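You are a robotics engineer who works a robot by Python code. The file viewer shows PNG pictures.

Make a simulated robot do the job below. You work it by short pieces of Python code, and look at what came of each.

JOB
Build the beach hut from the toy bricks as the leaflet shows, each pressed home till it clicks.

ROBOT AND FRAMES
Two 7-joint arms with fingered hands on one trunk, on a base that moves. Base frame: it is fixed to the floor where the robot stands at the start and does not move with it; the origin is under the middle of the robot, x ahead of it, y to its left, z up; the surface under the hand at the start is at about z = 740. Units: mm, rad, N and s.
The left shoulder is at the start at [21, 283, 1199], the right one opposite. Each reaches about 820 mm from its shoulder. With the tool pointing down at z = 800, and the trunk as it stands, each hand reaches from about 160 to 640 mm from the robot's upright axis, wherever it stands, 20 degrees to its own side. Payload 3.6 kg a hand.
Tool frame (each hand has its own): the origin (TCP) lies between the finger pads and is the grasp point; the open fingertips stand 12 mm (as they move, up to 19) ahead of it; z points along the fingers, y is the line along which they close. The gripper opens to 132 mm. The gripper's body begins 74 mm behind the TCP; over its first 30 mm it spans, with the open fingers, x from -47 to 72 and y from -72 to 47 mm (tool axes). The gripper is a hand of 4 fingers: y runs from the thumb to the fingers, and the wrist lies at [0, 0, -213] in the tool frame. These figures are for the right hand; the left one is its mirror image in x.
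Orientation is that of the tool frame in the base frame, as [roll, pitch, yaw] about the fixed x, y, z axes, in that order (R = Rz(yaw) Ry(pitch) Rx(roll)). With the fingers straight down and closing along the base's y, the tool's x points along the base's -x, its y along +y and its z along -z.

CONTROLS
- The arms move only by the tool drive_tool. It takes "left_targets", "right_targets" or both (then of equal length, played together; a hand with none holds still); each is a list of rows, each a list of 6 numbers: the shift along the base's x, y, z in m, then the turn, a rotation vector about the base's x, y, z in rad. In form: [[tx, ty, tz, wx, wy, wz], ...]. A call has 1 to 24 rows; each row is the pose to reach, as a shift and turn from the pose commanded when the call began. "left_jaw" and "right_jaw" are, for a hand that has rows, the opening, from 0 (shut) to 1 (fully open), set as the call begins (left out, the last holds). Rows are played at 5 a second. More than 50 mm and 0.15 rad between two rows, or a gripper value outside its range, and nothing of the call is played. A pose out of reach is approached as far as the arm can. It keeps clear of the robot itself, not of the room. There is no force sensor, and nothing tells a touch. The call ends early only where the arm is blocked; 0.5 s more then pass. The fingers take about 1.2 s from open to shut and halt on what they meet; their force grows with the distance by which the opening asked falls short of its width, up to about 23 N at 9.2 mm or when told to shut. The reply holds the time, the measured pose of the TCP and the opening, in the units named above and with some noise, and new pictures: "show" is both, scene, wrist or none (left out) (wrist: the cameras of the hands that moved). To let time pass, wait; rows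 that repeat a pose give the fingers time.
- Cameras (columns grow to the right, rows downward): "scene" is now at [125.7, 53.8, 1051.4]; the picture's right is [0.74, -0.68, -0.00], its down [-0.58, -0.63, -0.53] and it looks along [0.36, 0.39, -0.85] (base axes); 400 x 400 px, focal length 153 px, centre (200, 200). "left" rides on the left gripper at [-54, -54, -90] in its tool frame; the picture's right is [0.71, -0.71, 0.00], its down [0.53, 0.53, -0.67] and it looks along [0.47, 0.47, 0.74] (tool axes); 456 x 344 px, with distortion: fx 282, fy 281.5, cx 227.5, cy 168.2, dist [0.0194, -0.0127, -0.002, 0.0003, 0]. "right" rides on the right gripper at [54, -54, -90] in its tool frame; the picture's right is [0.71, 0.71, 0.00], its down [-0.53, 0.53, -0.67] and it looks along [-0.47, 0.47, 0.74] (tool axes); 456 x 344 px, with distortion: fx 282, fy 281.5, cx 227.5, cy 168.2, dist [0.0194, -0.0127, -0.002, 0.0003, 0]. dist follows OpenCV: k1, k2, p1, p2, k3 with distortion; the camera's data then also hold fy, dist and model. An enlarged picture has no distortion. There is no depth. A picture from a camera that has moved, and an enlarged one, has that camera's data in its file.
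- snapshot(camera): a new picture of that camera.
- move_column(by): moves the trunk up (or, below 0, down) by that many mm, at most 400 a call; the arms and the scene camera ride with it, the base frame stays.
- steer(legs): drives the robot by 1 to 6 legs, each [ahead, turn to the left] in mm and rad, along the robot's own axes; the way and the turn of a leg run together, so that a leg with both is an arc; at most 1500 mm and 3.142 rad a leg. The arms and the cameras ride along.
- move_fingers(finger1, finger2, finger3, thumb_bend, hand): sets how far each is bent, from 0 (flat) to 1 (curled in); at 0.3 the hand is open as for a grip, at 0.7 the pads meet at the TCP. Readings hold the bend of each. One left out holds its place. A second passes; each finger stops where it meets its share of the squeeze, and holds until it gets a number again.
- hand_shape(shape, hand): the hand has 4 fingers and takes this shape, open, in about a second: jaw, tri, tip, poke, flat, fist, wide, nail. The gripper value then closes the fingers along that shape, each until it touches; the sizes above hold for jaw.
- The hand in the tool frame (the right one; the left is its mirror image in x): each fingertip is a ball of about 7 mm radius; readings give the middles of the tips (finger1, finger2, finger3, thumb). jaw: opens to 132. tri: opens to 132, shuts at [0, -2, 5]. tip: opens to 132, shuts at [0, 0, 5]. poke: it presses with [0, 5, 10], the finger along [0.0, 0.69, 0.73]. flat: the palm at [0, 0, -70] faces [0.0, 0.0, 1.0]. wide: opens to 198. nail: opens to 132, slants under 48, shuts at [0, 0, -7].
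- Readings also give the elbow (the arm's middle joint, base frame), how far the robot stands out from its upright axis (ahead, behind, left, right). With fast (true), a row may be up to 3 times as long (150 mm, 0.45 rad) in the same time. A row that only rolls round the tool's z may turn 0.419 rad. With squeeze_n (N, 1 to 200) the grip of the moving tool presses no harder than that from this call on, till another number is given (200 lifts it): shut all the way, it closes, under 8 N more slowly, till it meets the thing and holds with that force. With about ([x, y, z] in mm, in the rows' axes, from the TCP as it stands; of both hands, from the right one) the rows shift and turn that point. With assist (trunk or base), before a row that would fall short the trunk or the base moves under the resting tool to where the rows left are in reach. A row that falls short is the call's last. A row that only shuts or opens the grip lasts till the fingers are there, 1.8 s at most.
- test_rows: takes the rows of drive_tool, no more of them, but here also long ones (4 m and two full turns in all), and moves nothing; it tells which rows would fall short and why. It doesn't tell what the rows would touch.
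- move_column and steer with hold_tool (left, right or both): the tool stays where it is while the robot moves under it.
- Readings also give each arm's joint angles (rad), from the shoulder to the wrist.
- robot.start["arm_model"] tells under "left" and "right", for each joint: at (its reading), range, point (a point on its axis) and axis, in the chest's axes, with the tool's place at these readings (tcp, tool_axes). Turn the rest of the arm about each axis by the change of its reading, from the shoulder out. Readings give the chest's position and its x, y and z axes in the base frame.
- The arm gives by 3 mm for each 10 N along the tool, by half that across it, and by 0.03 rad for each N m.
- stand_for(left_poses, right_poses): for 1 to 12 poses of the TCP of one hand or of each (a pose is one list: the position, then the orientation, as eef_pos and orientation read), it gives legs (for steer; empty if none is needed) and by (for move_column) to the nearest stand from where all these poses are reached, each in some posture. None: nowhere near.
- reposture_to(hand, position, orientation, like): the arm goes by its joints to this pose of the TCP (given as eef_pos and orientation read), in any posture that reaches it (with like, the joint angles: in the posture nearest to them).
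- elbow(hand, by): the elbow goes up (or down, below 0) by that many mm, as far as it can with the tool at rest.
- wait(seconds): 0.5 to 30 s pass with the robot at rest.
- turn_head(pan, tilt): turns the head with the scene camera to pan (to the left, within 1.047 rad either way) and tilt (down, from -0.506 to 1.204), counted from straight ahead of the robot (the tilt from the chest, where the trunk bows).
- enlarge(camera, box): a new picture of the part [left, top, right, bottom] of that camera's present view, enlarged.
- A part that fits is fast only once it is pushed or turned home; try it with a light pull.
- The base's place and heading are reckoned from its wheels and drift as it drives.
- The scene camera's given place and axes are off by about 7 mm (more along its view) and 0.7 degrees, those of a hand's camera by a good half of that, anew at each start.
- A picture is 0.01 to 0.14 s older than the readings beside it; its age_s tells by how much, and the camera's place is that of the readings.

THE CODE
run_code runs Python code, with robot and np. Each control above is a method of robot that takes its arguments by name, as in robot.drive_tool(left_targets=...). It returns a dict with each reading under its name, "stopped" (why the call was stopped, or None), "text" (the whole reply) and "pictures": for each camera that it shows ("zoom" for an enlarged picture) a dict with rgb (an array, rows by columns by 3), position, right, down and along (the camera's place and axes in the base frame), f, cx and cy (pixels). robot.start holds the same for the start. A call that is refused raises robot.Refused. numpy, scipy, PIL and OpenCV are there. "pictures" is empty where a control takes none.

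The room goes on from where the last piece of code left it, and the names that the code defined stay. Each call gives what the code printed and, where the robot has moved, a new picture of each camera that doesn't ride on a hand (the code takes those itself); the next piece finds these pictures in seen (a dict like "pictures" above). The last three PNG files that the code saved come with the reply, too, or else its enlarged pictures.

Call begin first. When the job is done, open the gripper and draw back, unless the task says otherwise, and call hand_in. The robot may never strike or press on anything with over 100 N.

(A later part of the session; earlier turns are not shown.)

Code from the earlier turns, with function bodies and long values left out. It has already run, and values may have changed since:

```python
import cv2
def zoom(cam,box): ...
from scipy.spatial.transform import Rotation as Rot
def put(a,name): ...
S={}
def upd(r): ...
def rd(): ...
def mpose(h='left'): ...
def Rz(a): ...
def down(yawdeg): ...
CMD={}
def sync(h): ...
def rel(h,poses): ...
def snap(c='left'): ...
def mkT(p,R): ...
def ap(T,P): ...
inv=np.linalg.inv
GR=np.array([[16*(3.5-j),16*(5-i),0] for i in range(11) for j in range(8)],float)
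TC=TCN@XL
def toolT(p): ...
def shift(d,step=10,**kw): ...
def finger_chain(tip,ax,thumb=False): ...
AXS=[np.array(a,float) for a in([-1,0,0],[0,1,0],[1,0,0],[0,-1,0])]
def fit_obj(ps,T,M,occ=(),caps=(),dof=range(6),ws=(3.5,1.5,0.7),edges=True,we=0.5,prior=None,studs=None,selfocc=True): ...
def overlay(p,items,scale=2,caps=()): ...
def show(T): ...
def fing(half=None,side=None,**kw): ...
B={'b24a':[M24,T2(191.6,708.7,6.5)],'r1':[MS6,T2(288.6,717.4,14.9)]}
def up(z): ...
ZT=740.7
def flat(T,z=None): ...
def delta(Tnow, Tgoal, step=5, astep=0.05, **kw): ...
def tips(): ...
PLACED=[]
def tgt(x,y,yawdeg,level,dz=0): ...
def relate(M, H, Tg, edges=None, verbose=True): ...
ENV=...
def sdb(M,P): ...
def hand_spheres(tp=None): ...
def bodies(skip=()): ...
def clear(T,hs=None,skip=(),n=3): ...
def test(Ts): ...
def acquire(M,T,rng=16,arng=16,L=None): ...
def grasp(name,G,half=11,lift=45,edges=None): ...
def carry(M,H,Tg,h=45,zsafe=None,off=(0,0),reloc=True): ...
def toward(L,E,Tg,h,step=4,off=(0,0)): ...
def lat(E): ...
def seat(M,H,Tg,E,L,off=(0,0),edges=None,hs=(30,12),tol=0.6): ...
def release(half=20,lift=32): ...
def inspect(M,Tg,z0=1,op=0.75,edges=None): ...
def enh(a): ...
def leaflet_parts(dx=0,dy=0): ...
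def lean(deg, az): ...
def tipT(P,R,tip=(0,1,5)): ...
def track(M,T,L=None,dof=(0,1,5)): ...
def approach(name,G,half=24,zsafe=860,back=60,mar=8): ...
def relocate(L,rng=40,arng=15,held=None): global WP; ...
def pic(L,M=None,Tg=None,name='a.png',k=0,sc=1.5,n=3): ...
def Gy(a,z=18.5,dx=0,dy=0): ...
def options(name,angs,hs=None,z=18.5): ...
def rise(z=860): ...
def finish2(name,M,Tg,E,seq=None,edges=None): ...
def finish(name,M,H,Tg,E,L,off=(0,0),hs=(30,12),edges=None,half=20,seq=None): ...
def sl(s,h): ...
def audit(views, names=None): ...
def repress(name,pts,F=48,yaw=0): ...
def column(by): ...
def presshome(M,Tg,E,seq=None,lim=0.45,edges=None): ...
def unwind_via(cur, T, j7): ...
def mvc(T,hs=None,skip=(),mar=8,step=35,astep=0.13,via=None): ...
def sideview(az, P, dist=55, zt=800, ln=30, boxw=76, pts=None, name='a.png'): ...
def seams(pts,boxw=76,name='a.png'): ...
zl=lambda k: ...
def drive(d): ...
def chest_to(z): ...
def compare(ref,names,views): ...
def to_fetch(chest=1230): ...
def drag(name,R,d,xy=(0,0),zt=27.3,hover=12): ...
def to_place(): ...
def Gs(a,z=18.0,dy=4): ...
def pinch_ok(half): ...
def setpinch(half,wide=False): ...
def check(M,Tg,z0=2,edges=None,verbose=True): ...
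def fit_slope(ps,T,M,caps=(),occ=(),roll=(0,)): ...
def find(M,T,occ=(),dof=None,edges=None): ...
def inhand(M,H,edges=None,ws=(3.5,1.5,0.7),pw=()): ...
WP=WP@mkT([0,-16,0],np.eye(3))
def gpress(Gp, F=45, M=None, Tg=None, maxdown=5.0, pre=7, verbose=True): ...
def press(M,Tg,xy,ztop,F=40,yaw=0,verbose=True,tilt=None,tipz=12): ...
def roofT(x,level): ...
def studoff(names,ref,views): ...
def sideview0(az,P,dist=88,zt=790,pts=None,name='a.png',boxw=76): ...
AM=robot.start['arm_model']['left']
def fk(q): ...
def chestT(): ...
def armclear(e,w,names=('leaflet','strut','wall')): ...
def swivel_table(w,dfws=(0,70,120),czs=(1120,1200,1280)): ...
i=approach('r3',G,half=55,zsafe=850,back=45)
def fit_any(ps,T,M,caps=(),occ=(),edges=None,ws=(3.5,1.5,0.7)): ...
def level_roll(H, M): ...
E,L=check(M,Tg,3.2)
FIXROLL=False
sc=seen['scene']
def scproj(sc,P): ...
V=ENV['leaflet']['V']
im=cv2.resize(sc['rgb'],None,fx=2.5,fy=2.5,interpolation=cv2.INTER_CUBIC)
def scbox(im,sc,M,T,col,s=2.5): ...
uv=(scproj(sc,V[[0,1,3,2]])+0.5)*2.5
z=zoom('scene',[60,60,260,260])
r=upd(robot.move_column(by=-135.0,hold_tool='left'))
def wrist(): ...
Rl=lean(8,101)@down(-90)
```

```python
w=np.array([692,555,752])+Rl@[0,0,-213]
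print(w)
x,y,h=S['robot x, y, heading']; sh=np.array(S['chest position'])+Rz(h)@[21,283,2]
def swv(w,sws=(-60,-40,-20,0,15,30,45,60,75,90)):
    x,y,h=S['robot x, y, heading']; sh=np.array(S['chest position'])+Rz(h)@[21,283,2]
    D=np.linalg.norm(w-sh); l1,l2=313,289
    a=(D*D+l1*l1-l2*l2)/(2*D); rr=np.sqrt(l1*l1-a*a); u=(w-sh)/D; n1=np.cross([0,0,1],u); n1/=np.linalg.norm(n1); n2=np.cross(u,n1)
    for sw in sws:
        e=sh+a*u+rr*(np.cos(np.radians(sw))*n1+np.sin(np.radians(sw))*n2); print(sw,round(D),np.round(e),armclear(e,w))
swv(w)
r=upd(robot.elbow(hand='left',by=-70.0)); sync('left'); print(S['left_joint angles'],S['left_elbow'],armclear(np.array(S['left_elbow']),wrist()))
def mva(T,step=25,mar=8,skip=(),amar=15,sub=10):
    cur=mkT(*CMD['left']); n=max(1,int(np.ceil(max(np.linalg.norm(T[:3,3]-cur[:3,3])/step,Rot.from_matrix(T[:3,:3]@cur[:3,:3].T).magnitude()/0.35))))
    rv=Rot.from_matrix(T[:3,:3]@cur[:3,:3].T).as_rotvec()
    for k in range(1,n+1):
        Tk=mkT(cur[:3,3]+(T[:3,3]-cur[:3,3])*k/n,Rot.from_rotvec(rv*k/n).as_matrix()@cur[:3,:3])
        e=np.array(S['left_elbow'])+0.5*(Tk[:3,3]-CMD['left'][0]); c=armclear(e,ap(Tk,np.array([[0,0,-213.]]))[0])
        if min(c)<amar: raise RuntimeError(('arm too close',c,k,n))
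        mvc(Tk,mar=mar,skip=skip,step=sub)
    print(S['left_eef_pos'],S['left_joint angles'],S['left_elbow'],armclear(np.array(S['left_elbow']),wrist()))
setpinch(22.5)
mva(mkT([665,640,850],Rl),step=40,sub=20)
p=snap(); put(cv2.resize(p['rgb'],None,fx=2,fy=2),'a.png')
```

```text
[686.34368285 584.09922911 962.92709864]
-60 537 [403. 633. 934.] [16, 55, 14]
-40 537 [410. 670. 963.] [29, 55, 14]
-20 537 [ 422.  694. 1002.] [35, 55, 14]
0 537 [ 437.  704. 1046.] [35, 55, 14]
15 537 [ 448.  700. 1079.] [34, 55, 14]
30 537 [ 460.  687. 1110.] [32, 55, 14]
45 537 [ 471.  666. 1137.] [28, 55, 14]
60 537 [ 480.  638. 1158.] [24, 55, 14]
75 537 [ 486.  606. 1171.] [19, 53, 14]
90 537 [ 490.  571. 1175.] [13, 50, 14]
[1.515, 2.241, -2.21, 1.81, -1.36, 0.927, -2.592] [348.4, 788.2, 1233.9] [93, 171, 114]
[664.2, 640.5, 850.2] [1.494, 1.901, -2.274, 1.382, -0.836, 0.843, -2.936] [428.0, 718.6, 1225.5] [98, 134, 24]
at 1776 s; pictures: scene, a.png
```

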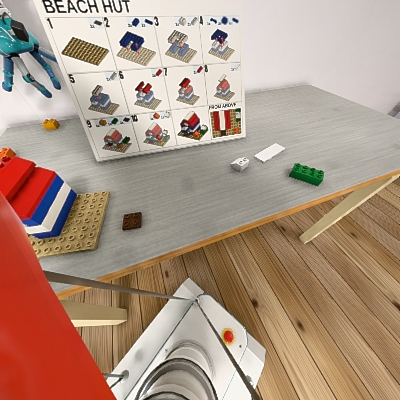

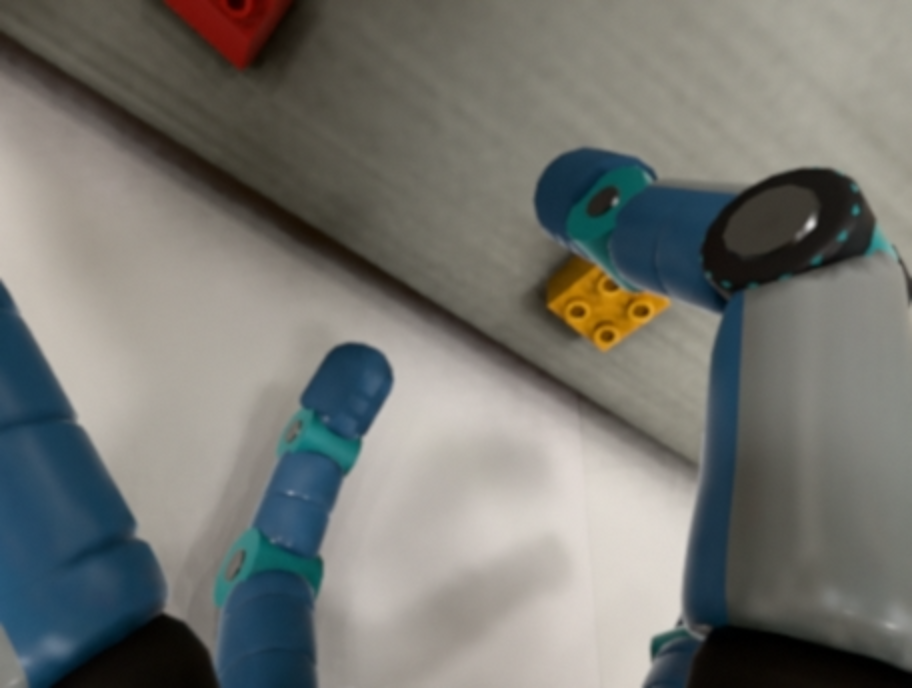

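```python
def ray(p,u,v):
    K=np.array([[p['f'],0,p['cx']],[0,p.get('fy',p['f']),p['cy']],[0,0,1.]])
    xy=cv2.undistortPoints(np.array([[[u,v]]],float),K,np.array(p['dist']) if p.get('dist') is not None else None)[0,0]
    return np.array([*xy,1.])
def onz(p,u,v,z):
    Wc=toolT(p)@TC; d=Wc[:3,:3]@ray(p,u,v); o=Wc[:3,3]; return o+d*(z-o[2])/d[2]
for (u,v,z) in[(0,48,ZT),(350,255,ZT),(695,478,ZT),(0,30,ZT),(695,462,ZT),(243,68,ZT+6.4),(243,68,ZT+19.2),(605,350,ZT+19.2),(548,297,ZT+19.2)]:
    P=onz(p,u/2,v/2,z); print(u,v,np.round(P,1),'u',round(0.98*P[0]+0.199*P[1],1))
M,T=B['r4']; print(show(T))
Wc=toolT(p)@TC
put(overlay(p,[(M,inv(Wc)@T,(0,255,0)),(B['yellow'][0],inv(Wc)@B['yellow'][1],(0,255,0))],2),'a.png')
```

```text
0 48 [769.3 500.8 740.7] u 853.5
350 255 [739.8 636.1 740.7] u 851.6
695 478 [706.6 839.9 740.7] u 859.6
0 30 [763.1 498.9 740.7] u 847.1
695 462 [700.1 829.2 740.7] u 851.1
243 68 [707.1 567.1 747.1] u 805.8
243 68 [700.6 569.5 759.9] u 800.0
605 350 [683.2 729.2 759.9] u 814.6
548 297 [684.  695.1 759.9] u 808.6
[692.  519.  740.7   0.    0.   90. ]
at 1776 s; pictures: a.png
```

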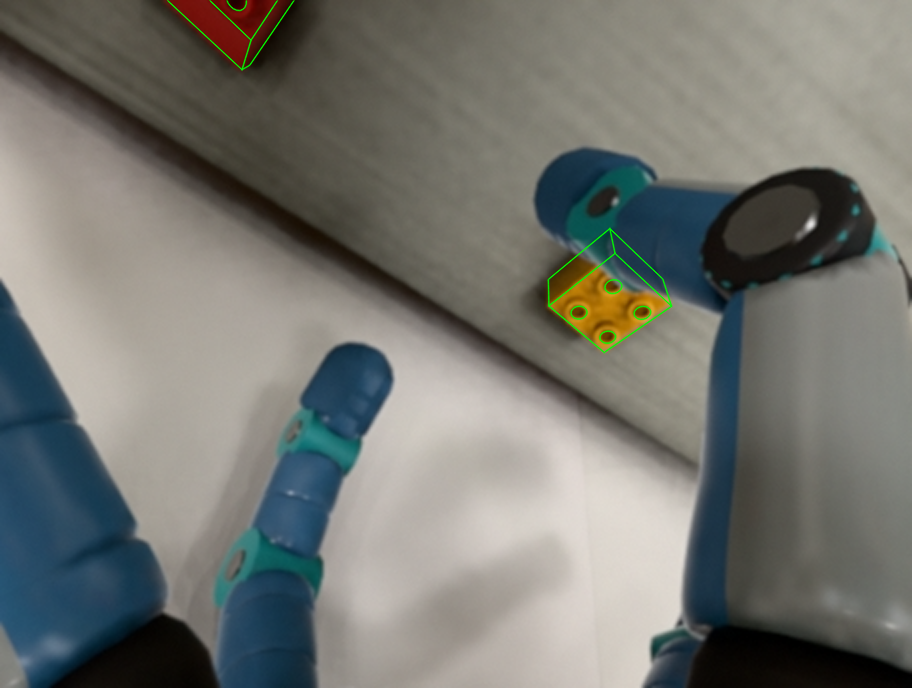

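```python
ENV['wall']['planes'][0]=(ENV['wall']['planes'][0][0],-856.0)
Rl=lean(9,112)@down(-90)
mva(mkT([672,620,805],Rl),step=25,sub=15)
print(S['left_elbow'])
sw=robot.test_rows(left_targets=rel('left',[(np.array([690,565,790.]),Rl),(np.array([692,553,754.]),Rl)]))['text']; print(sw[:200])
w=np.array([692,553,754])+Rl@[0,0,-213]; swv(w,(-20,0,30,45,60,75))
sc=robot.snapshot(camera='scene')['pictures']['scene']
```

```text
[670.4, 619.3, 804.0] [1.138, 1.792, -2.014, 1.37, -0.771, 0.689, -2.929] [447.0, 702.7, 1206.8] [73, 114, 27]
[447.0, 702.7, 1206.8]
every row is in reach
left fingertips at the last pose, as now bent (base frame): [[689.0, 453.0, 788.0], [721.0, 552.0, 751.0], [690.0, 658.0, 757.0], [661.0, 552.0, 747.0]]
-20 531 [ 417.  699. 1002.] [34, 48, 19]
0 531 [ 432.  709. 1047.] [35, 48, 19]
30 531 [ 457.  691. 1114.] [31, 48, 19]
45 531 [ 468.  670. 1142.] [28, 48, 19]
60 531 [ 478.  641. 1163.] [23, 48, 19]
75 531 [ 485.  607. 1177.] [18, 48, 19]
at 1778 s; pictures: scene
```

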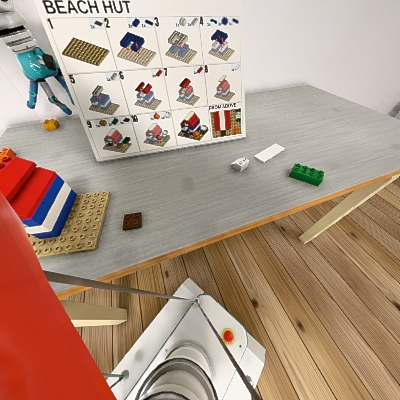

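```python
r=upd(robot.elbow(hand='left',by=-50.0)); sync('left'); print(S['left_joint angles'],S['left_elbow'],armclear(np.array(S['left_elbow']),wrist()))
mva(mkT([688,572,790],Rl),step=16,sub=10)
M,T=B['r4']; T,i,L=find(M,T); print(show(T),i)
put(overlay(L['ps'][0],[(M,L['Tc'],(0,255,0))],2),'a.png')
```

```text
[-0.143, 1.705, -0.452, 1.353, -1.129, 0.892, -2.733] [423.4, 741.2, 1163.0] [73, 115, 27]
Traceback (most recent call last):
  File "code139", line 3, in <module>
    mva(mkT([688,572,790],Rl),step=16,sub=10)
    ~~~^^^^^^^^^^^^^^^^^^^^^^^^^^^^^^^^^^^^^^
  File "code136", line 20, in mva
    mvc(Tk,mar=mar,skip=skip,step=sub)
    ~~~^^^^^^^^^^^^^^^^^^^^^^^^^^^^^^^
  File "code86", line 18, in mvc
    if c[0]<mar: raise RuntimeError(('too close',c,np.round(p)))
                 ^^^^^^^^^^^^^^^^^^^^^^^^^^^^^^^^^^^^^^^^^^^^^^^
RuntimeError: ('too close', (7.6, 'wall', 'f2'), array([685., 579., 792.]))
at 1783 s; pictures: scene
```

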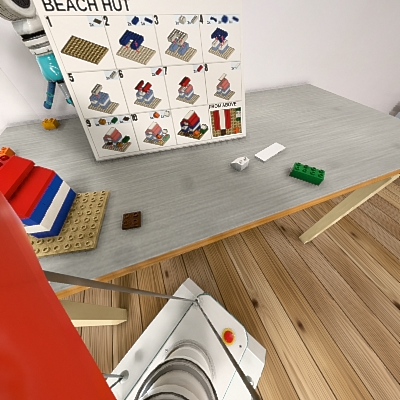

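```python
def hs_for(half,f1=None,f3=None):
    tp=[[-103.6,0,-17.3] if f1 is None else [-f1,0,5],[0,half+7,5],[103.4,0,-17.1] if f3 is None else [f3,0,5],[0,-half-7,5]]
    return hand_spheres(tp)
print(np.round(finger_chain(np.array([0,29.5,5.]),AXS[1]),1))
for half in(22.5,20,15):
    for dg,az in[(9,112),(10,125),(11,135)]:
        R_=lean(dg,az)@down(-90); T_=mkT([692,553,755],R_)
        print(half,dg,az,clear(T_,hs_for(half),['r4','table'],2),armclear(np.array([432,709,1047.]),ap(T_,np.array([[0,0,-213.]]))[0]))
M,T=B['r4']; T,i,L=find(M,T); print(show(T),i)
put(overlay(L['ps'][0],[(M,L['Tc'],(0,255,0))],2),'a.png')
p=L['ps'][0]
```

```text
[[  0.   33.  -68. ]
 [  0.   53.5 -29.1]
 [  0.   41.2  -1.7]
 [  0.   29.5   5. ]]
22.5 9 112 [(6.2, 'wall', 'f2'), (12.1, 'strut', 'cam')] [35, 49, 19]
22.5 10 125 [(7.6, 'wall', 'f2'), (12.3, 'strut', 'cam')] [32, 46, 28]
22.5 11 135 [(8.8, 'wall', 'f2'), (12.0, 'strut', 'cam')] [29, 46, 35]
20 9 112 [(7.6, 'wall', 'f2'), (12.1, 'strut', 'cam')] [35, 49, 19]
20 10 125 [(8.9, 'wall', 'f2'), (12.3, 'strut', 'cam')] [32, 46, 28]
20 11 135 [(10.1, 'wall', 'f2'), (12.0, 'strut', 'cam')] [29, 46, 35]
15 9 112 [(10.7, 'wall', 'f2'), (12.1, 'strut', 'cam')] [35, 49, 19]
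15 10 125 [(11.9, 'wall', 'f2'), (12.3, 'strut', 'cam')] [32, 46, 28]
15 11 135 [(12.0, 'strut', 'cam'), (13.1, 'wall', 'f2')] [29, 46, 35]
[693.73 518.66 740.11   0.     0.    90.63] {'nr': 6, 'er': 0.023, 'ne': 0, 'ee': None}
at 1783 s; pictures: scene, a.png
```

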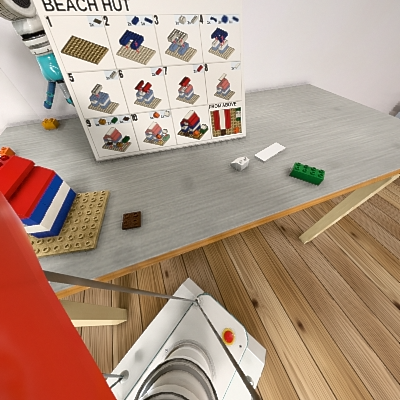

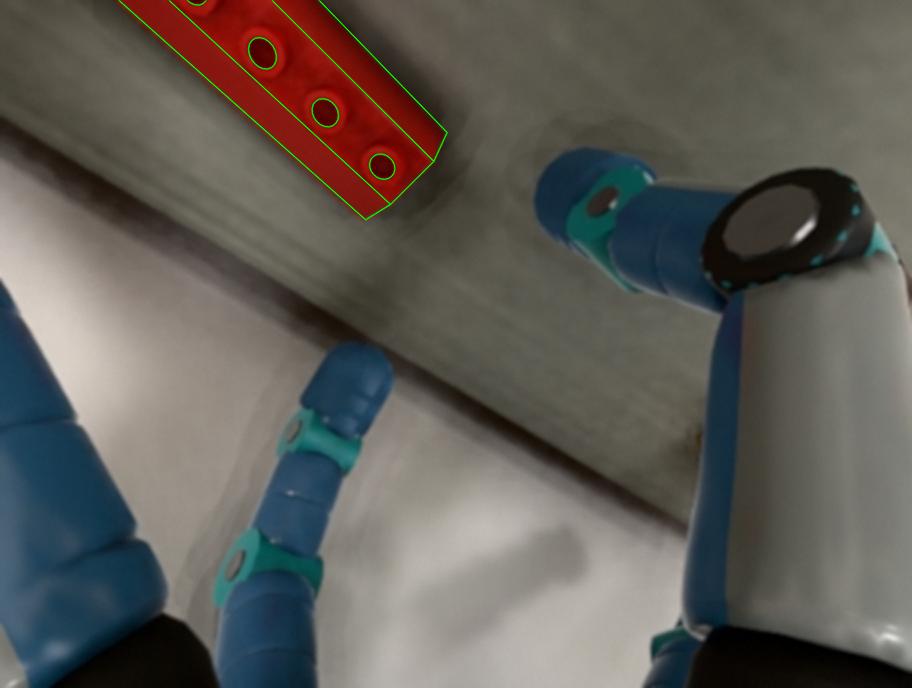

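```python
B['r4'][1]=flat(T,ZT)
setpinch(20)
Rl=lean(10,122)@down(-89.4)
mva(mkT([690,560,782],Rl),step=14,sub=8,mar=5,skip=['r4'])
T,i,L=find(M,T); print(show(T),i)
G4=inv(flat(T,ZT))@mkT([692.3,554,755.8],Rl)
G4[:3,3]=[35,1.0,15.3]
delta(L['Tt'],up(10)@flat(T)@G4)
T,i,L=find(M,T); print(show(T),i,show(inv(flat(T))@L['Tt']))
print(np.round(ap(inv(flat(T))@L['Tt'],np.array(S['left_fingertips'])),1))
print(S['left_joint angles'],armclear(np.array(S['left_elbow']),wrist()))
put(overlay(L['ps'][0],[(M,L['Tc'],(0,255,0))],2),'a.png')
```

```text
[691.8, 558.4, 779.9] [0.145, 1.531, -0.546, 1.295, -1.401, 0.979, -2.552] [444.2, 718.3, 1110.4] [39, 52, 25]
[693.72 518.25 739.45   0.     0.    90.59] {'nr': 8, 'er': 0.031, 'ne': 0, 'ee': None}
[693.27 519.3  740.02   0.     0.    90.64] {'nr': 9, 'er': 0.031, 'ne': 0, 'ee': None} [ 35.98   1.11  25.68 174.43   8.59  -0.47]
[[-63.9   4.   58.1]
 [ 35.  -27.6  22.3]
 [140.8   1.5  27.1]
 [ 34.5  29.6  17.3]]
[0.162, 1.492, -0.564, 1.276, -1.438, 0.96, -2.545] [35, 49, 26]
at 1789 s; pictures: scene, a.png
```

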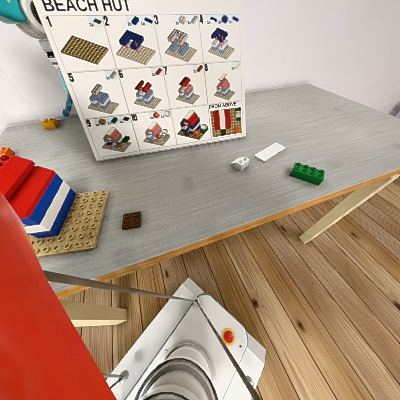

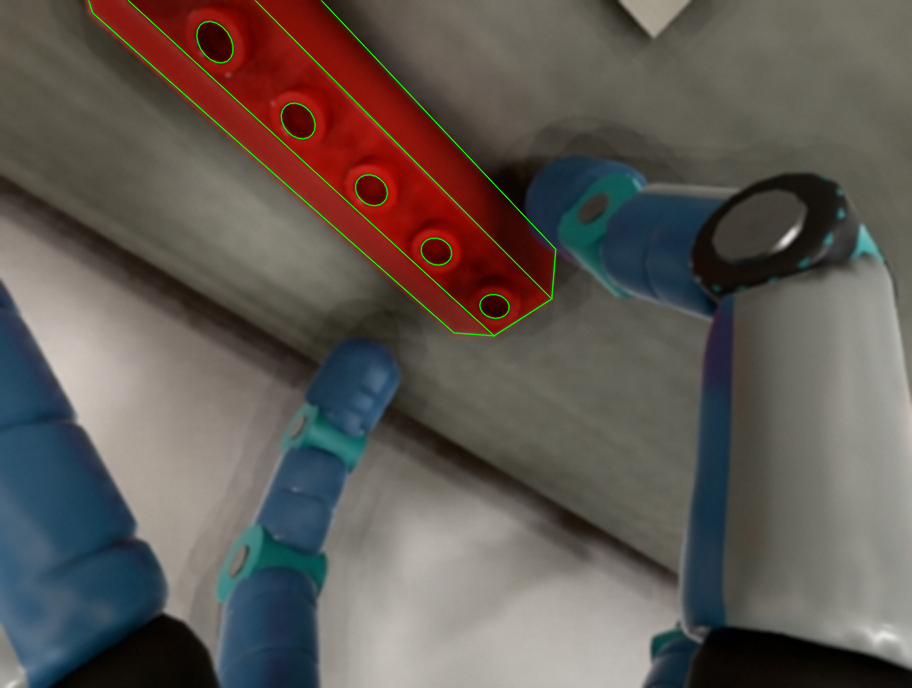

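```python
Rl=lean(9,110)@down(-89.4)
G4=mkT([35,2.0,14.6],Rz(-np.radians(90.6))@Rl)
delta(L['Tt'],up(3)@flat(T)@G4,step=4)
T,i,L=find(M,T); print(show(inv(flat(T))@L['Tt']))
delta(L['Tt'],flat(T)@G4,step=4)
T,i,L=find(M,T); print(np.round(ap(inv(flat(T))@L['Tt'],np.array(S['left_fingertips'])),1).tolist())
fing(half=13); rd(); print(tips())
T,i,L=find(M,T); print(show(T),i); H4=inv(L['Tt'])@T
shift([-10,22,0],step=5)
T,i,L=find(M,mkT(*mpose())@H4); print(show(T),i,show(inv(T)@L['Tt']))
put(overlay(L['ps'][0],[(M,L['Tc'],(0,255,0))],2),'a.png')
```

```text
[ 35.21   1.63  17.4  177.21   8.55  -0.03]
[[-65.2, 4.1, 47.8], [33.7, -26.2, 10.8], [139.5, 2.8, 16.7], [33.2, 31.3, 8.0]]
[[-103.6, -0.4, -17.3], [-0.5, 19.1, 4.9], [103.4, 0.4, -17.1], [-1.1, -19.5, 5.7]]
[694.33 518.51 740.97  -0.     0.    91.38] {'nr': 10, 'er': 0.031, 'ne': 0, 'ee': None}
[682.96 540.33 740.78   0.     0.    90.22] {'nr': 10, 'er': 0.031, 'ne': 0, 'ee': None} [ 35.41   1.14  13.94 176.66   8.63   0.3 ]
at 1796 s; pictures: scene, a.png
```

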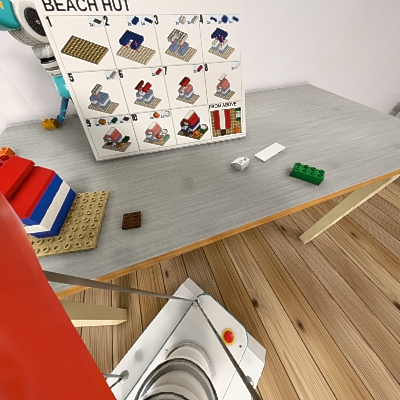

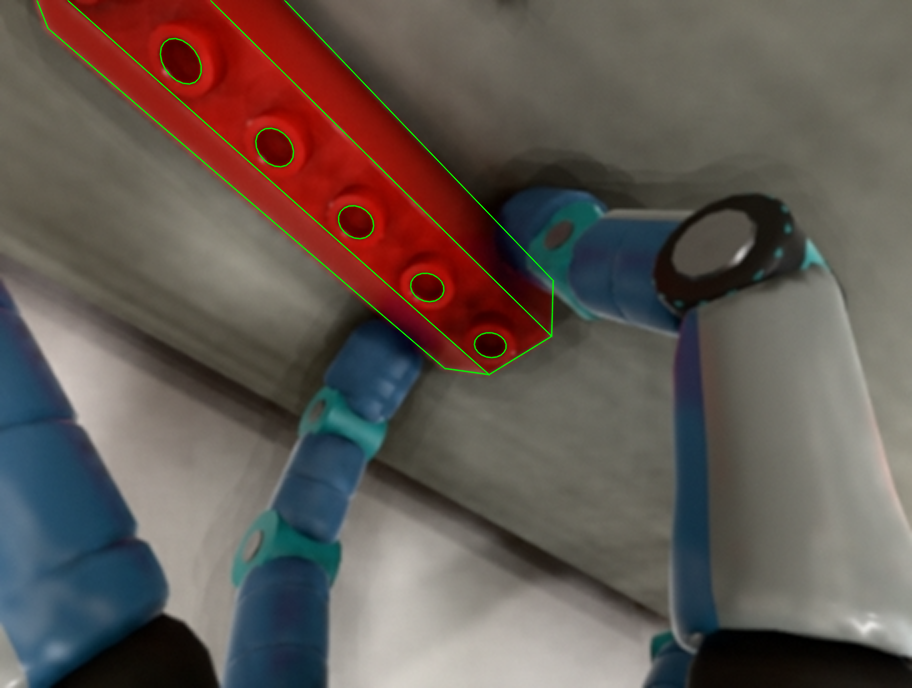

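```python
H4=inv(L['Tt'])@T; z0=CMD['left'][0][2]; R0=CMD['left'][1].copy()
for (x,y,a) in[(662,598,15),(625,626,38),(580,648,64),(530,660,89.5)]:
    Tt_=mkT([x,y,z0],Rz(np.radians(a))@R0)
    Tb=Tt_@H4; Vb=ap(Tb,M['V'])
    print('brick clear',[(k,round(float(sdb(m,ap(inv(t),Vb)).min()))) for k,m,t in bodies(['r4','table']) if k in('foot','wall','yellow','orange')])
    mva(Tt_,step=30,sub=8,mar=5,skip=['r4','table'])
    T,i,L=find(M,mkT(*mpose())@H4); print(show(T),i['nr'],show(inv(T)@L['Tt'])); H4=inv(L['Tt'])@T; B['r4'][1]=flat(T,ZT)
    assert i['nr']>=4
put(overlay(L['ps'][0],[(M,L['Tc'],(0,255,0))],2),'a.png')
```

```text
brick clear [('wall', 67), ('foot', 43), ('orange', 187), ('yellow', 83)]
Traceback (most recent call last):
  File "code143", line 7, in <module>
    mva(Tt_,step=30,sub=8,mar=5,skip=['r4','table'])
    ~~~^^^^^^^^^^^^^^^^^^^^^^^^^^^^^^^^^^^^^^^^^^^^^
  File "code136", line 20, in mva
    mvc(Tk,mar=mar,skip=skip,step=sub)
    ~~~^^^^^^^^^^^^^^^^^^^^^^^^^^^^^^^
  File "code86", line 18, in mvc
    if c[0]<mar: raise RuntimeError(('too close',c,np.round(p)))
                 ^^^^^^^^^^^^^^^^^^^^^^^^^^^^^^^^^^^^^^^^^^^^^^^
RuntimeError: ('too close', (4.5, 'yellow', 'f3'), array([677., 581., 755.]))
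at 1796 s; pictures: none, as the robot has not moved
```

```python
for (x,y,a) in[(670,576,12),(648,594,27),(618,624,44),(578,648,66),(530,660,89.5)]:
    Tt_=mkT([x,y,z0],Rz(np.radians(a))@R0)
    Tb=Tt_@H4; Vb=ap(Tb,M['V'])
    cb=[(k,round(float(sdb(m,ap(inv(t),Vb)).min()))) for k,m,t in bodies(['r4','table']) if k in('foot','wall','yellow','orange')]; print(cb); assert min(c for k,c in cb)>12
    mva(Tt_,step=30,sub=8,mar=5,skip=['r4','table'])
    T,i,L=find(M,mkT(*mpose())@H4); print(show(T),i['nr'],show(inv(T)@L['Tt'])); H4=inv(L['Tt'])@T; B['r4'][1]=flat(T,ZT)
    assert i['nr']>=4
put(overlay(L['ps'][0],[(M,L['Tc'],(0,255,0))],2),'a.png')
```

```text
[('wall', 67), ('foot', 45), ('orange', 209), ('yellow', 106)]
[669.4, 575.6, 756.8] [0.054, 1.546, -0.562, 1.354, -1.393, 0.89, -2.332] [433.3, 734.6, 1111.5] [40, 70, 42]
[677.83 542.16 740.57   0.     0.   100.31] 10 [ 35.83   2.36  15.81 177.09   8.59   1.79]
[('wall', 65), ('foot', 38), ('orange', 184), ('yellow', 83)]
[647.6, 595.9, 756.2] [-0.068, 1.644, -0.576, 1.491, -1.396, 0.754, -1.993] [426.0, 741.4, 1140.9] [36, 89, 67]
[664.99 564.59 740.18   0.     0.   115.22] 0 [ 35.98   3.27  15.41 176.99   8.39   1.73]
Traceback (most recent call last):
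  File "code144", line 8, in <module>
    assert i['nr']>=4
           ^^^^^^^^^^
AssertionError
at 1800 s; pictures: scene, 3228_zoom.png, 3232_zoom.png
```

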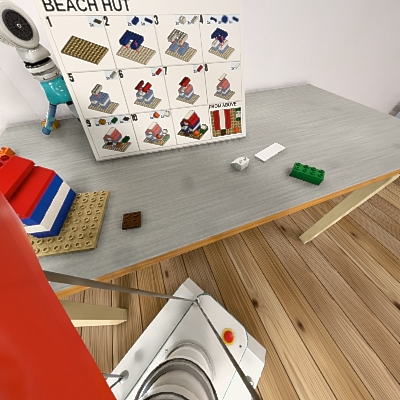

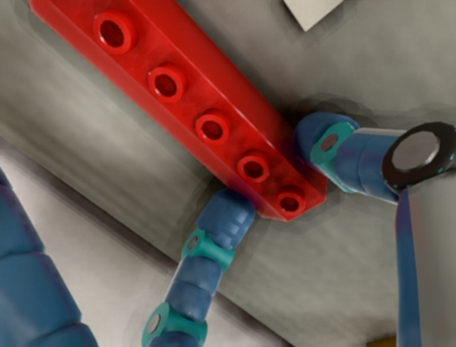

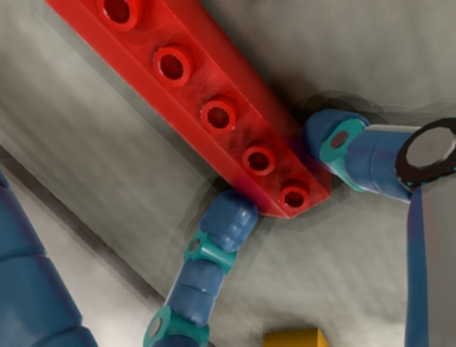

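```python
T,i,L=acquire(M,T,rng=8,arng=14); print(show(inv(T)@L['Tt']),tips())
Tc,i=fit_obj(L['ps'],L['Tc'],M,caps=L['caps'],edges=True); print(show(L['Wc']@Tc),i)
put(overlay(L['ps'][0],[(M,L['Tc'],(0,255,0)),(M,Tc,(255,255,0))],2),'a.png')
```

```text
acquire score 3.5/6 shift [-2.  3.] -4 [663.24 561.72 741.2    0.     0.   112.12] {'nr': 8, 'er': 0.014, 'ne': 0, 'ee': None}
[ 37.92   2.92  14.12 177.02   8.38   4.83] [[-103.6, -0.4, -17.3], [0.0, 20.5, 3.6], [103.4, 0.4, -17.1], [0.2, -18.1, 5.2]]
[663.01 561.66 741.05   0.59  -0.11 112.06] {'nr': 8, 'er': 0.022, 'ne': 219, 'ee': 0.063}
at 1800 s; pictures: scene, a.png
```

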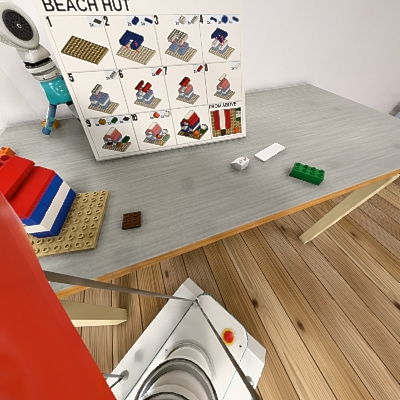

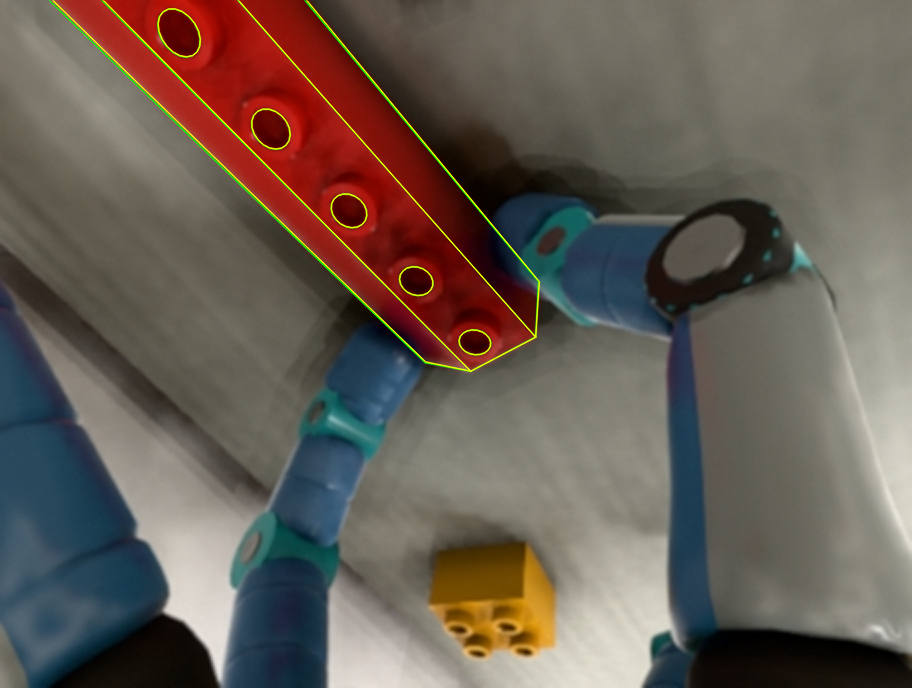

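```python
H4=inv(L['Tt'])@T; B['r4'][1]=flat(T,ZT)
for (x,y,a) in[(626,626,36),(596,652,52),(560,668,68),(520,672,84)]:
    Tt_=mkT([x,y,z0],Rz(np.radians(a))@R0)
    Tb=Tt_@H4; Vb=ap(Tb,M['V'])
    cb=[(k,round(float(sdb(m,ap(inv(t),Vb)).min()))) for k,m,t in bodies(['r4','table']) if k in('foot','wall','yellow','orange')]; print(cb); assert min(c for k,c in cb)>12
    mva(Tt_,step=45,sub=8,mar=5,skip=['r4','table'])
    T,i,L=acquire(M,mkT(*mpose())@H4,rng=7,arng=12); print(show(inv(T)@L['Tt'])); H4=inv(L['Tt'])@T; B['r4'][1]=flat(T,ZT)
    if i['nr']<4 or (inv(T)@L['Tt'])[0,3]>44: break
put(overlay(L['ps'][0],[(M,L['Tc'],(0,255,0))],2),'a.png')
```

```text
[('wall', 71), ('foot', 44), ('orange', 149), ('yellow', 54)]
[626.0, 626.5, 755.0] [-0.208, 1.749, -0.59, 1.58, -1.339, 0.609, -1.831] [423.0, 746.1, 1171.6] [47, 119, 86]
acquire score 3.5/6 shift [ 0. -2.] -1 [649.39 596.28 741.8    0.     0.   120.69] {'nr': 8, 'er': 0.022, 'ne': 0, 'ee': None}
[ 37.87   4.96  14.25 176.95   8.11   5.5 ]
[('wall', 76), ('foot', 43), ('orange', 109), ('yellow', 56)]
[597.7, 650.9, 755.4] [-0.316, 1.862, -0.651, 1.703, -1.363, 0.433, -1.466] [416.8, 742.4, 1203.9] [58, 142, 115]
acquire score 3.5/6 shift [1. 1.] -1 [627.63 628.23 740.88   0.     0.   136.05] {'nr': 8, 'er': 0.02, 'ne': 0, 'ee': None}
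[ 38.18   4.66  14.07 176.88   8.54   5.82]
[('wall', 95), ('foot', 57), ('orange', 70), ('yellow', 50)]
[558.7, 666.4, 757.5] [-0.394, 1.965, -0.712, 1.857, -1.597, 0.298, -0.894] [417.0, 730.5, 1229.6] [66, 155, 153]
acquire score 3.3/6 shift [ 2. -3.] 1 [594.34 654.49 743.18   0.     0.   152.72] {'nr': 8, 'er': 0.016, 'ne': 0, 'ee': None}
[ 38.02   5.45  14.29 177.02   8.41   5.28]
[('wall', 125), ('foot', 89), ('orange', 53), ('yellow', 50)]
[521.7, 673.1, 755.9] [-0.414, 2.012, -0.766, 1.997, -2.07, 0.291, -0.115] [415.0, 723.6, 1239.8] [74, 159, 191]
acquire score 3.3/6 shift [ 1. -1.] -3 [559.17 671.42 741.93  -0.     0.   166.19] {'nr': 8, 'er': 0.022, 'ne': 0, 'ee': None}
[ 38.48   8.05  11.91 176.99   8.76   8.21]
at 1808 s; pictures: scene, a.png
```

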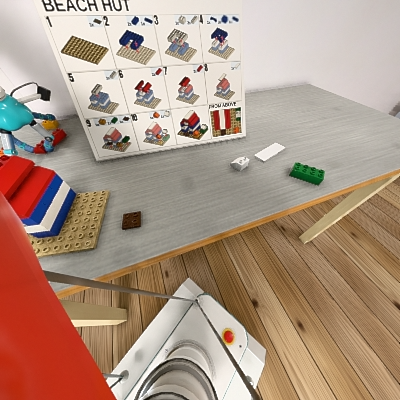

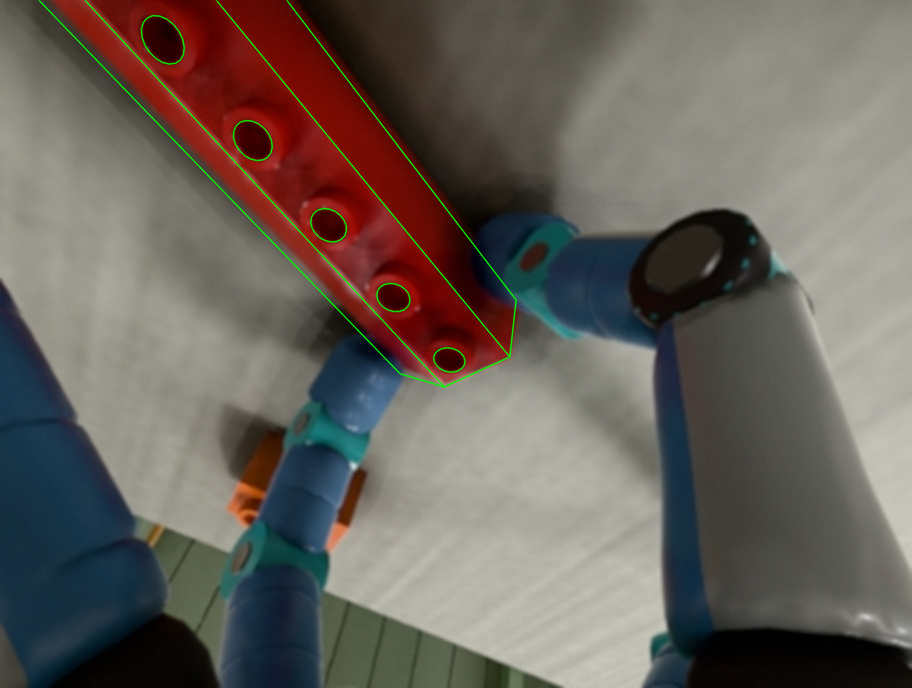

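```python
print(tips())
fing(half=27); rd(); print(tips())
shift([0,0,12],step=4); shift([0,0,70],step=14)
r=upd(robot.move_column(by=135.0,hold_tool='left')); sync('left'); sync('right')
print(r['stopped'],S['chest position'],S['left_eef_pos'],S['left_joint angles'],S['left_elbow'])
T,i,L=acquire(M,T,rng=12,arng=12); B['r4'][1]=flat(T,ZT)
put(overlay(L['ps'][0],[(M,L['Tc'],(0,255,0))],2),'a.png')
G=Gs(90); Tq=flat(T,ZT)@G
print(show(Tq),clear(Tq,hs_for(55),['r4','table']),test([up(80)@Tq,Tq]))
```

```text
[[-103.6, -0.4, -17.3], [0.1, 27.6, 4.5], [103.4, 0.4, -17.1], [0.4, -14.0, 2.2]]
[[-103.6, -0.4, -17.3], [0.0, 34.4, 5.3], [103.4, 0.4, -17.1], [0.1, -38.9, 3.5]]
None [-50.8, 384.4, 1267.0] [521.8, 674.9, 833.6] [-0.452, 1.74, -0.641, 1.859, -2.059, 0.466, -0.295] [399.9, 769.6, 1303.8]
acquire score 2.6/6 shift [-1.  2.] 0 [559.16 669.78 740.11   0.     0.   166.98] {'nr': 7, 'er': 0.029, 'ne': 0, 'ee': None}
[558.26 665.89 758.7  180.     0.    76.98] [(25.0, 'foot', 'f1'), (46.2, 'yellow', 'f2'), (51.1, 'orange', 'f3')] every row is in reach
at 1815 s; pictures: scene, a.png
```

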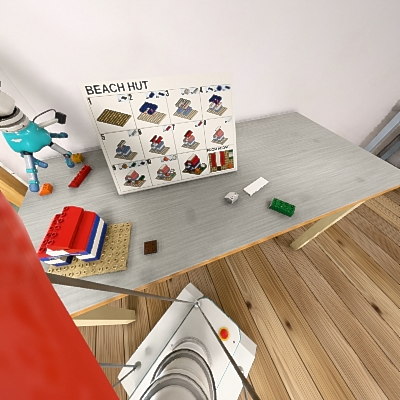

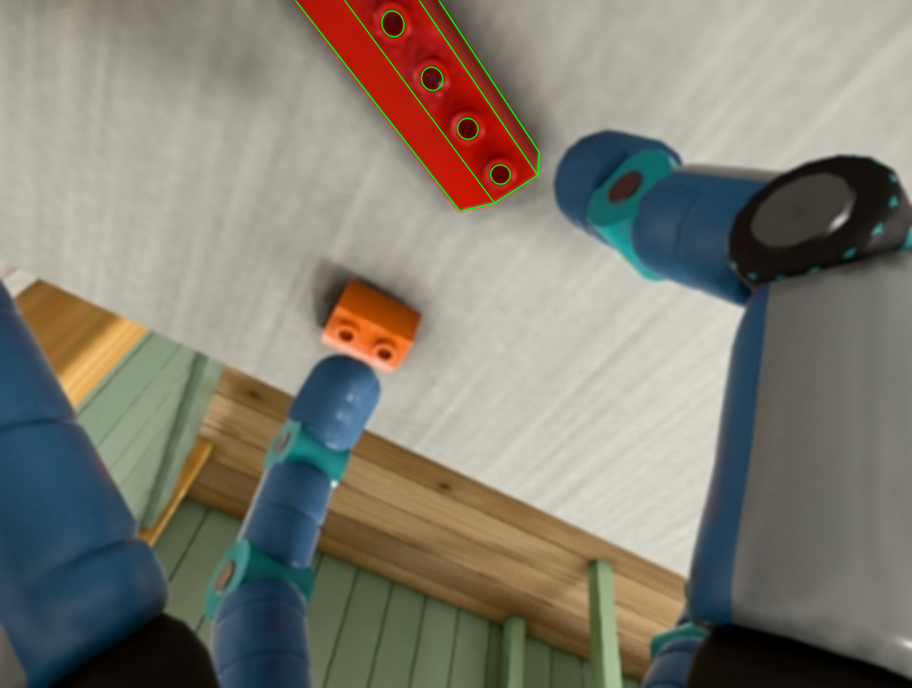

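```python
setpinch(55)
mva(up(62)@Tq,step=45,sub=25)
T,i,L=acquire(M,B['r4'][1],rng=8,arng=8); B['r4'][1]=flat(T)
print(FIXROLL if 'FIXROLL' in globals() else None)
```

```text
[558.3, 665.6, 821.5] [-0.204, 1.628, -0.738, 1.578, -1.482, 0.634, -2.628] [413.1, 760.9, 1263.1] [61, 147, 122]
acquire score 5.0/6 shift [1. 0.] 0 [558.88 670.35 740.24   0.     0.   166.97] {'nr': 12, 'er': 0.045, 'ne': 0, 'ee': None}
False
at 1823 s; pictures: scene, 3274_zoom.png
```

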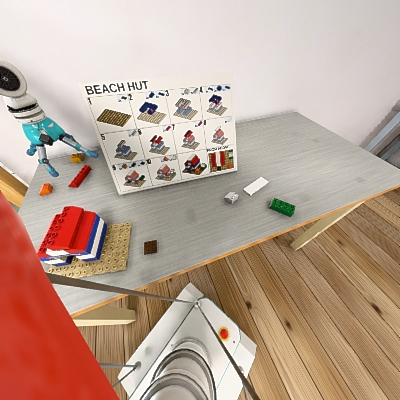

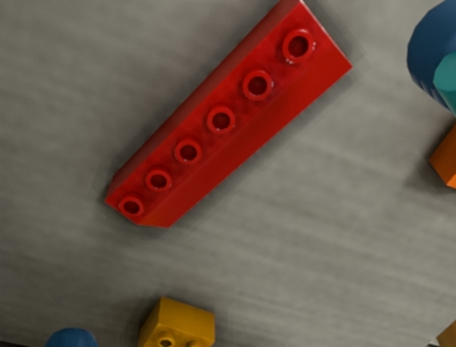

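```python
H=grasp('r4',G,half=43,lift=45)
M=B.pop('r4')[0]
H,i,L=inhand(M,H); print(show(inv(H)),i); put(overlay(L['ps'][-1],[(M,L['Tc'],(0,255,0))],2),'a.png')
```

```text
at grasp [ 0.08  0.57 -0.75  0.17  0.35  0.01] 12 0.036
tips [[-0.3, 53.8, 5.0], [-0.4, -50.2, 5.8]]
in hand [   1.56    4.04   18.85 -178.87   -0.46  -89.99] {'nr': 6, 'er': 0.015, 'ne': 159, 'ee': 0.039}
[   1.58    4.12   18.79 -178.89    0.42  -89.96] {'nr': 6, 'er': 0.016, 'ne': 162, 'ee': 0.049}
at 1832 s; pictures: scene, b.png, a.png
```

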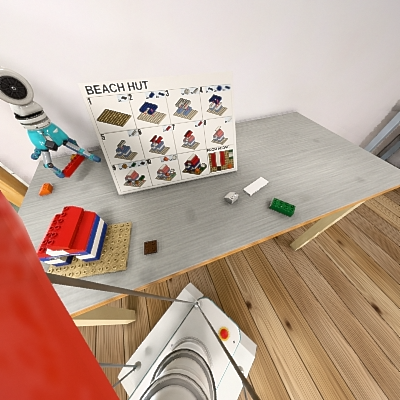

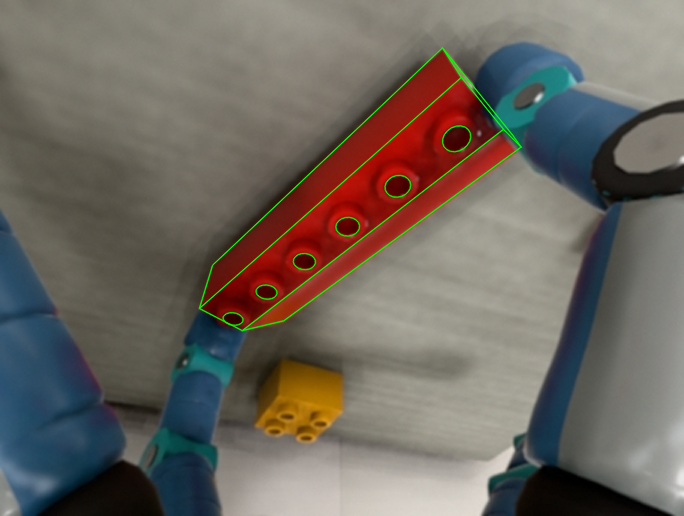

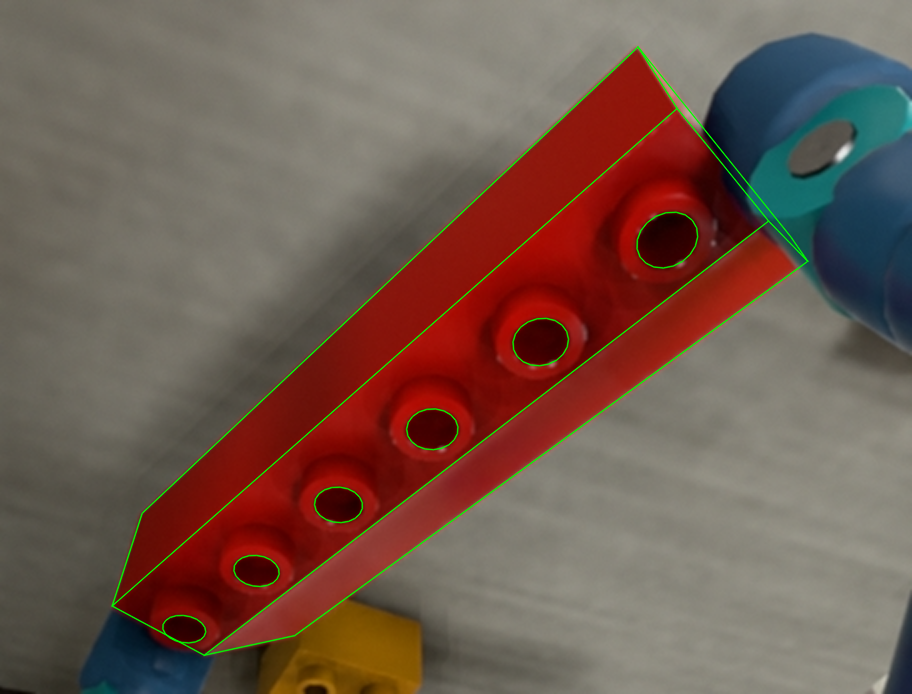

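```python
H=level_roll(H,M); FIXROLL=True
mva(mkT([520,680,860],down(-90)),step=40,sub=20)
mva(mkT([400,610,900],down(-90)),step=60,sub=25)
r=upd(robot.move_column(by=float(1385-S['chest position'][2]),hold_tool='left')); sync('left'); sync('right'); print(r['stopped'],S['chest position'],S['left_eef_pos'],S['left_joint angles'])
drive(-120); print(S['left_joint angles'],S['left_elbow'])
Tg=tgt(16,40,180,4)
print(show(WP@Tg@inv(H)))
E,H,L=carry(M,H,Tg,h=45,zsafe=900,off=(0,3)); print(S['left_joint angles'])
```

```text
[520.1, 681.6, 861.2] [-0.358, 1.859, -0.754, 1.801, -1.375, 0.45, -2.358] [410.1, 750.2, 1333.4] [97, 169, 154]
[400.4, 610.2, 899.8] [-0.367, 2.019, -0.775, 2.365, -2.267, 0.483, -1.292] [412.0, 728.8, 1377.8] [152, 135, 247]
None [-52.4, 384.9, 1388.6] [400.2, 610.2, 899.6] [-0.305, 1.515, -0.822, 2.053, -2.379, 0.684, -1.482]
base [-133.3, 479.9, -0.853] [319.4, 704.3, 900.1]
[-0.304, 1.513, -0.822, 2.051, -2.375, 0.686, -1.484] [312.3, 871.5, 1351.6]
[ 288.5   594.93  842.35 -178.92    0.06   89.56]
relocate [(17.8, 0.0, -1.0, 0.0), (16.4, 16.0, -1.0, 0.5), (13.0, -16.0, -1.0, 0.0)]
E [-2.02 -3.03 44.45  0.09  0.17 -0.29] hand [   1.7     4.3    19.05 -178.74   -0.    -89.89] 6 0.019 None | struct 38 0.073
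[-0.077, 1.239, -0.852, 2.08, -2.409, 1.04, -1.431]
at 1843 s; pictures: scene, c.png
```

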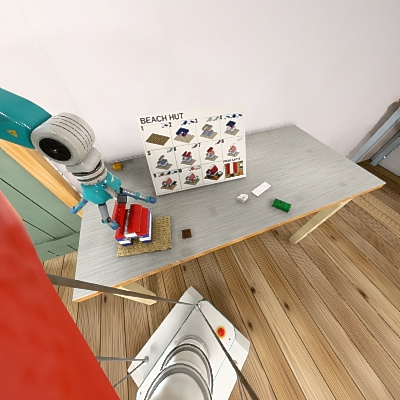

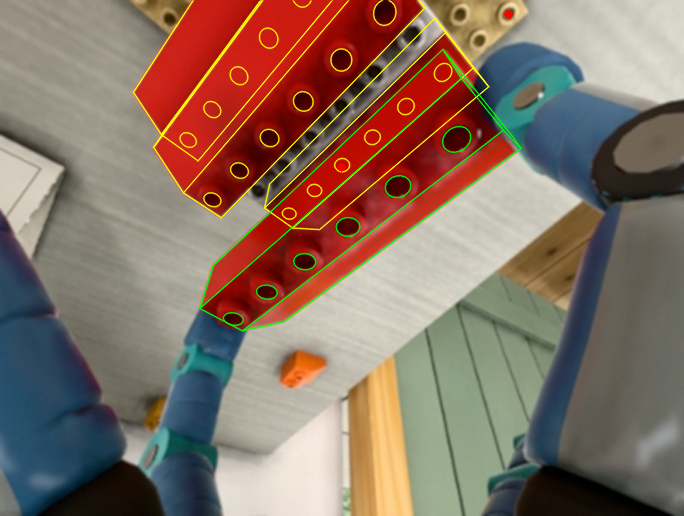

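```python
E,H,L=seat(M,H,Tg,E,L,off=(0,3)); pic(L,M); print(lat(E),E[2,3])
```

```text
E [ 1.95 -4.38 30.44  0.13  0.1   0.08] hand [   1.7     4.3    19.06 -178.73   -0.    -89.87] 6 0.022 None | struct 40 0.16
E [-0.12 -3.32 11.65 -0.36 -0.05  0.13] hand [   1.7     4.3    19.06 -178.73   -0.    -89.88] 6 0.021 None | struct 23 0.047
E [-0.18 -0.92  7.45 -0.02 -0.14 -0.13] hand [   1.67    4.28   19.02 -178.75   -0.    -89.88] 6 0.019 None | struct 27 0.051
E [ 0.34  0.19  5.71 -0.03 -0.15 -0.13] hand [   1.67    4.25   19.02 -178.77   -0.    -89.89] 6 0.016 None | struct 31 0.052
E [-0.25 -0.61  3.64  0.04  0.36 -0.11] hand [   1.76    4.19   18.77 -178.76   -0.    -89.92] 6 0.015 None | struct 29 0.054
0.6633231035800121 3.6377593206484136
at 1850 s; pictures: scene, a.png
```

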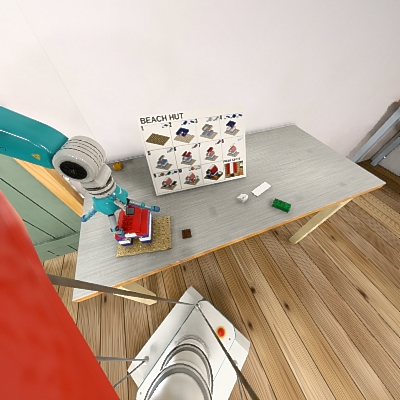

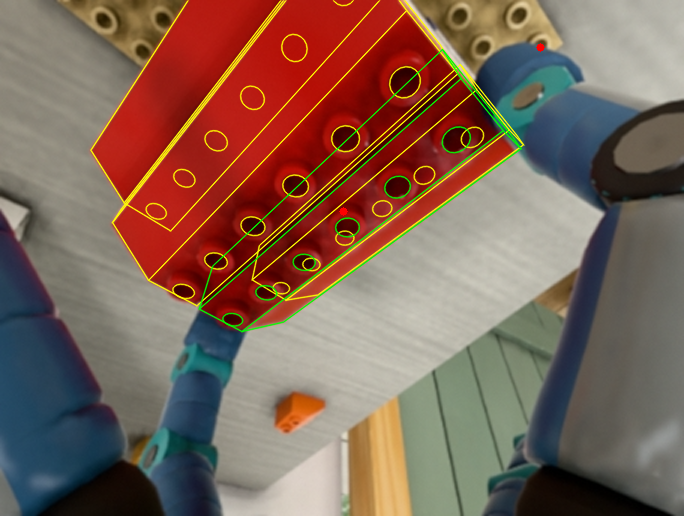

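```python
for k in range(3):
    toward(L,E,Tg,3.2,step=2); E,H,L=relate(M,H,Tg)
    if lat(E)<0.45: break
assert lat(E)<0.6 and E[2,3]<4.05
release(53.5); E,L=check(M,Tg,3.5); pic(L,M)
```

```text
E [-0.29 -0.45  3.54 -0.08  0.24 -0.09] hand [   1.58    4.26   18.74 -178.48   -0.    -89.61] 6 0.013 None | struct 27 0.051
E [-0.24 -0.4   3.52 -0.09  0.2  -0.05] hand [   1.52    4.46   18.69 -178.54   -0.    -89.79] 6 0.023 None | struct 30 0.052
E [-0.22 -0.02  3.38  0.31 -0.06 -0.03] hand [   1.39    4.21   18.75 -178.35   -0.    -89.88] 6 0.011 None | struct 31 0.053
open [[-0.3, 60.9, 5.2], [-0.5, -60.7, 5.3]]
check [ 0.02  0.03  3.68 -0.   -0.28  0.05] 6 0.013 None | struct 26 0.057
at 1857 s; pictures: scene, a.png
```

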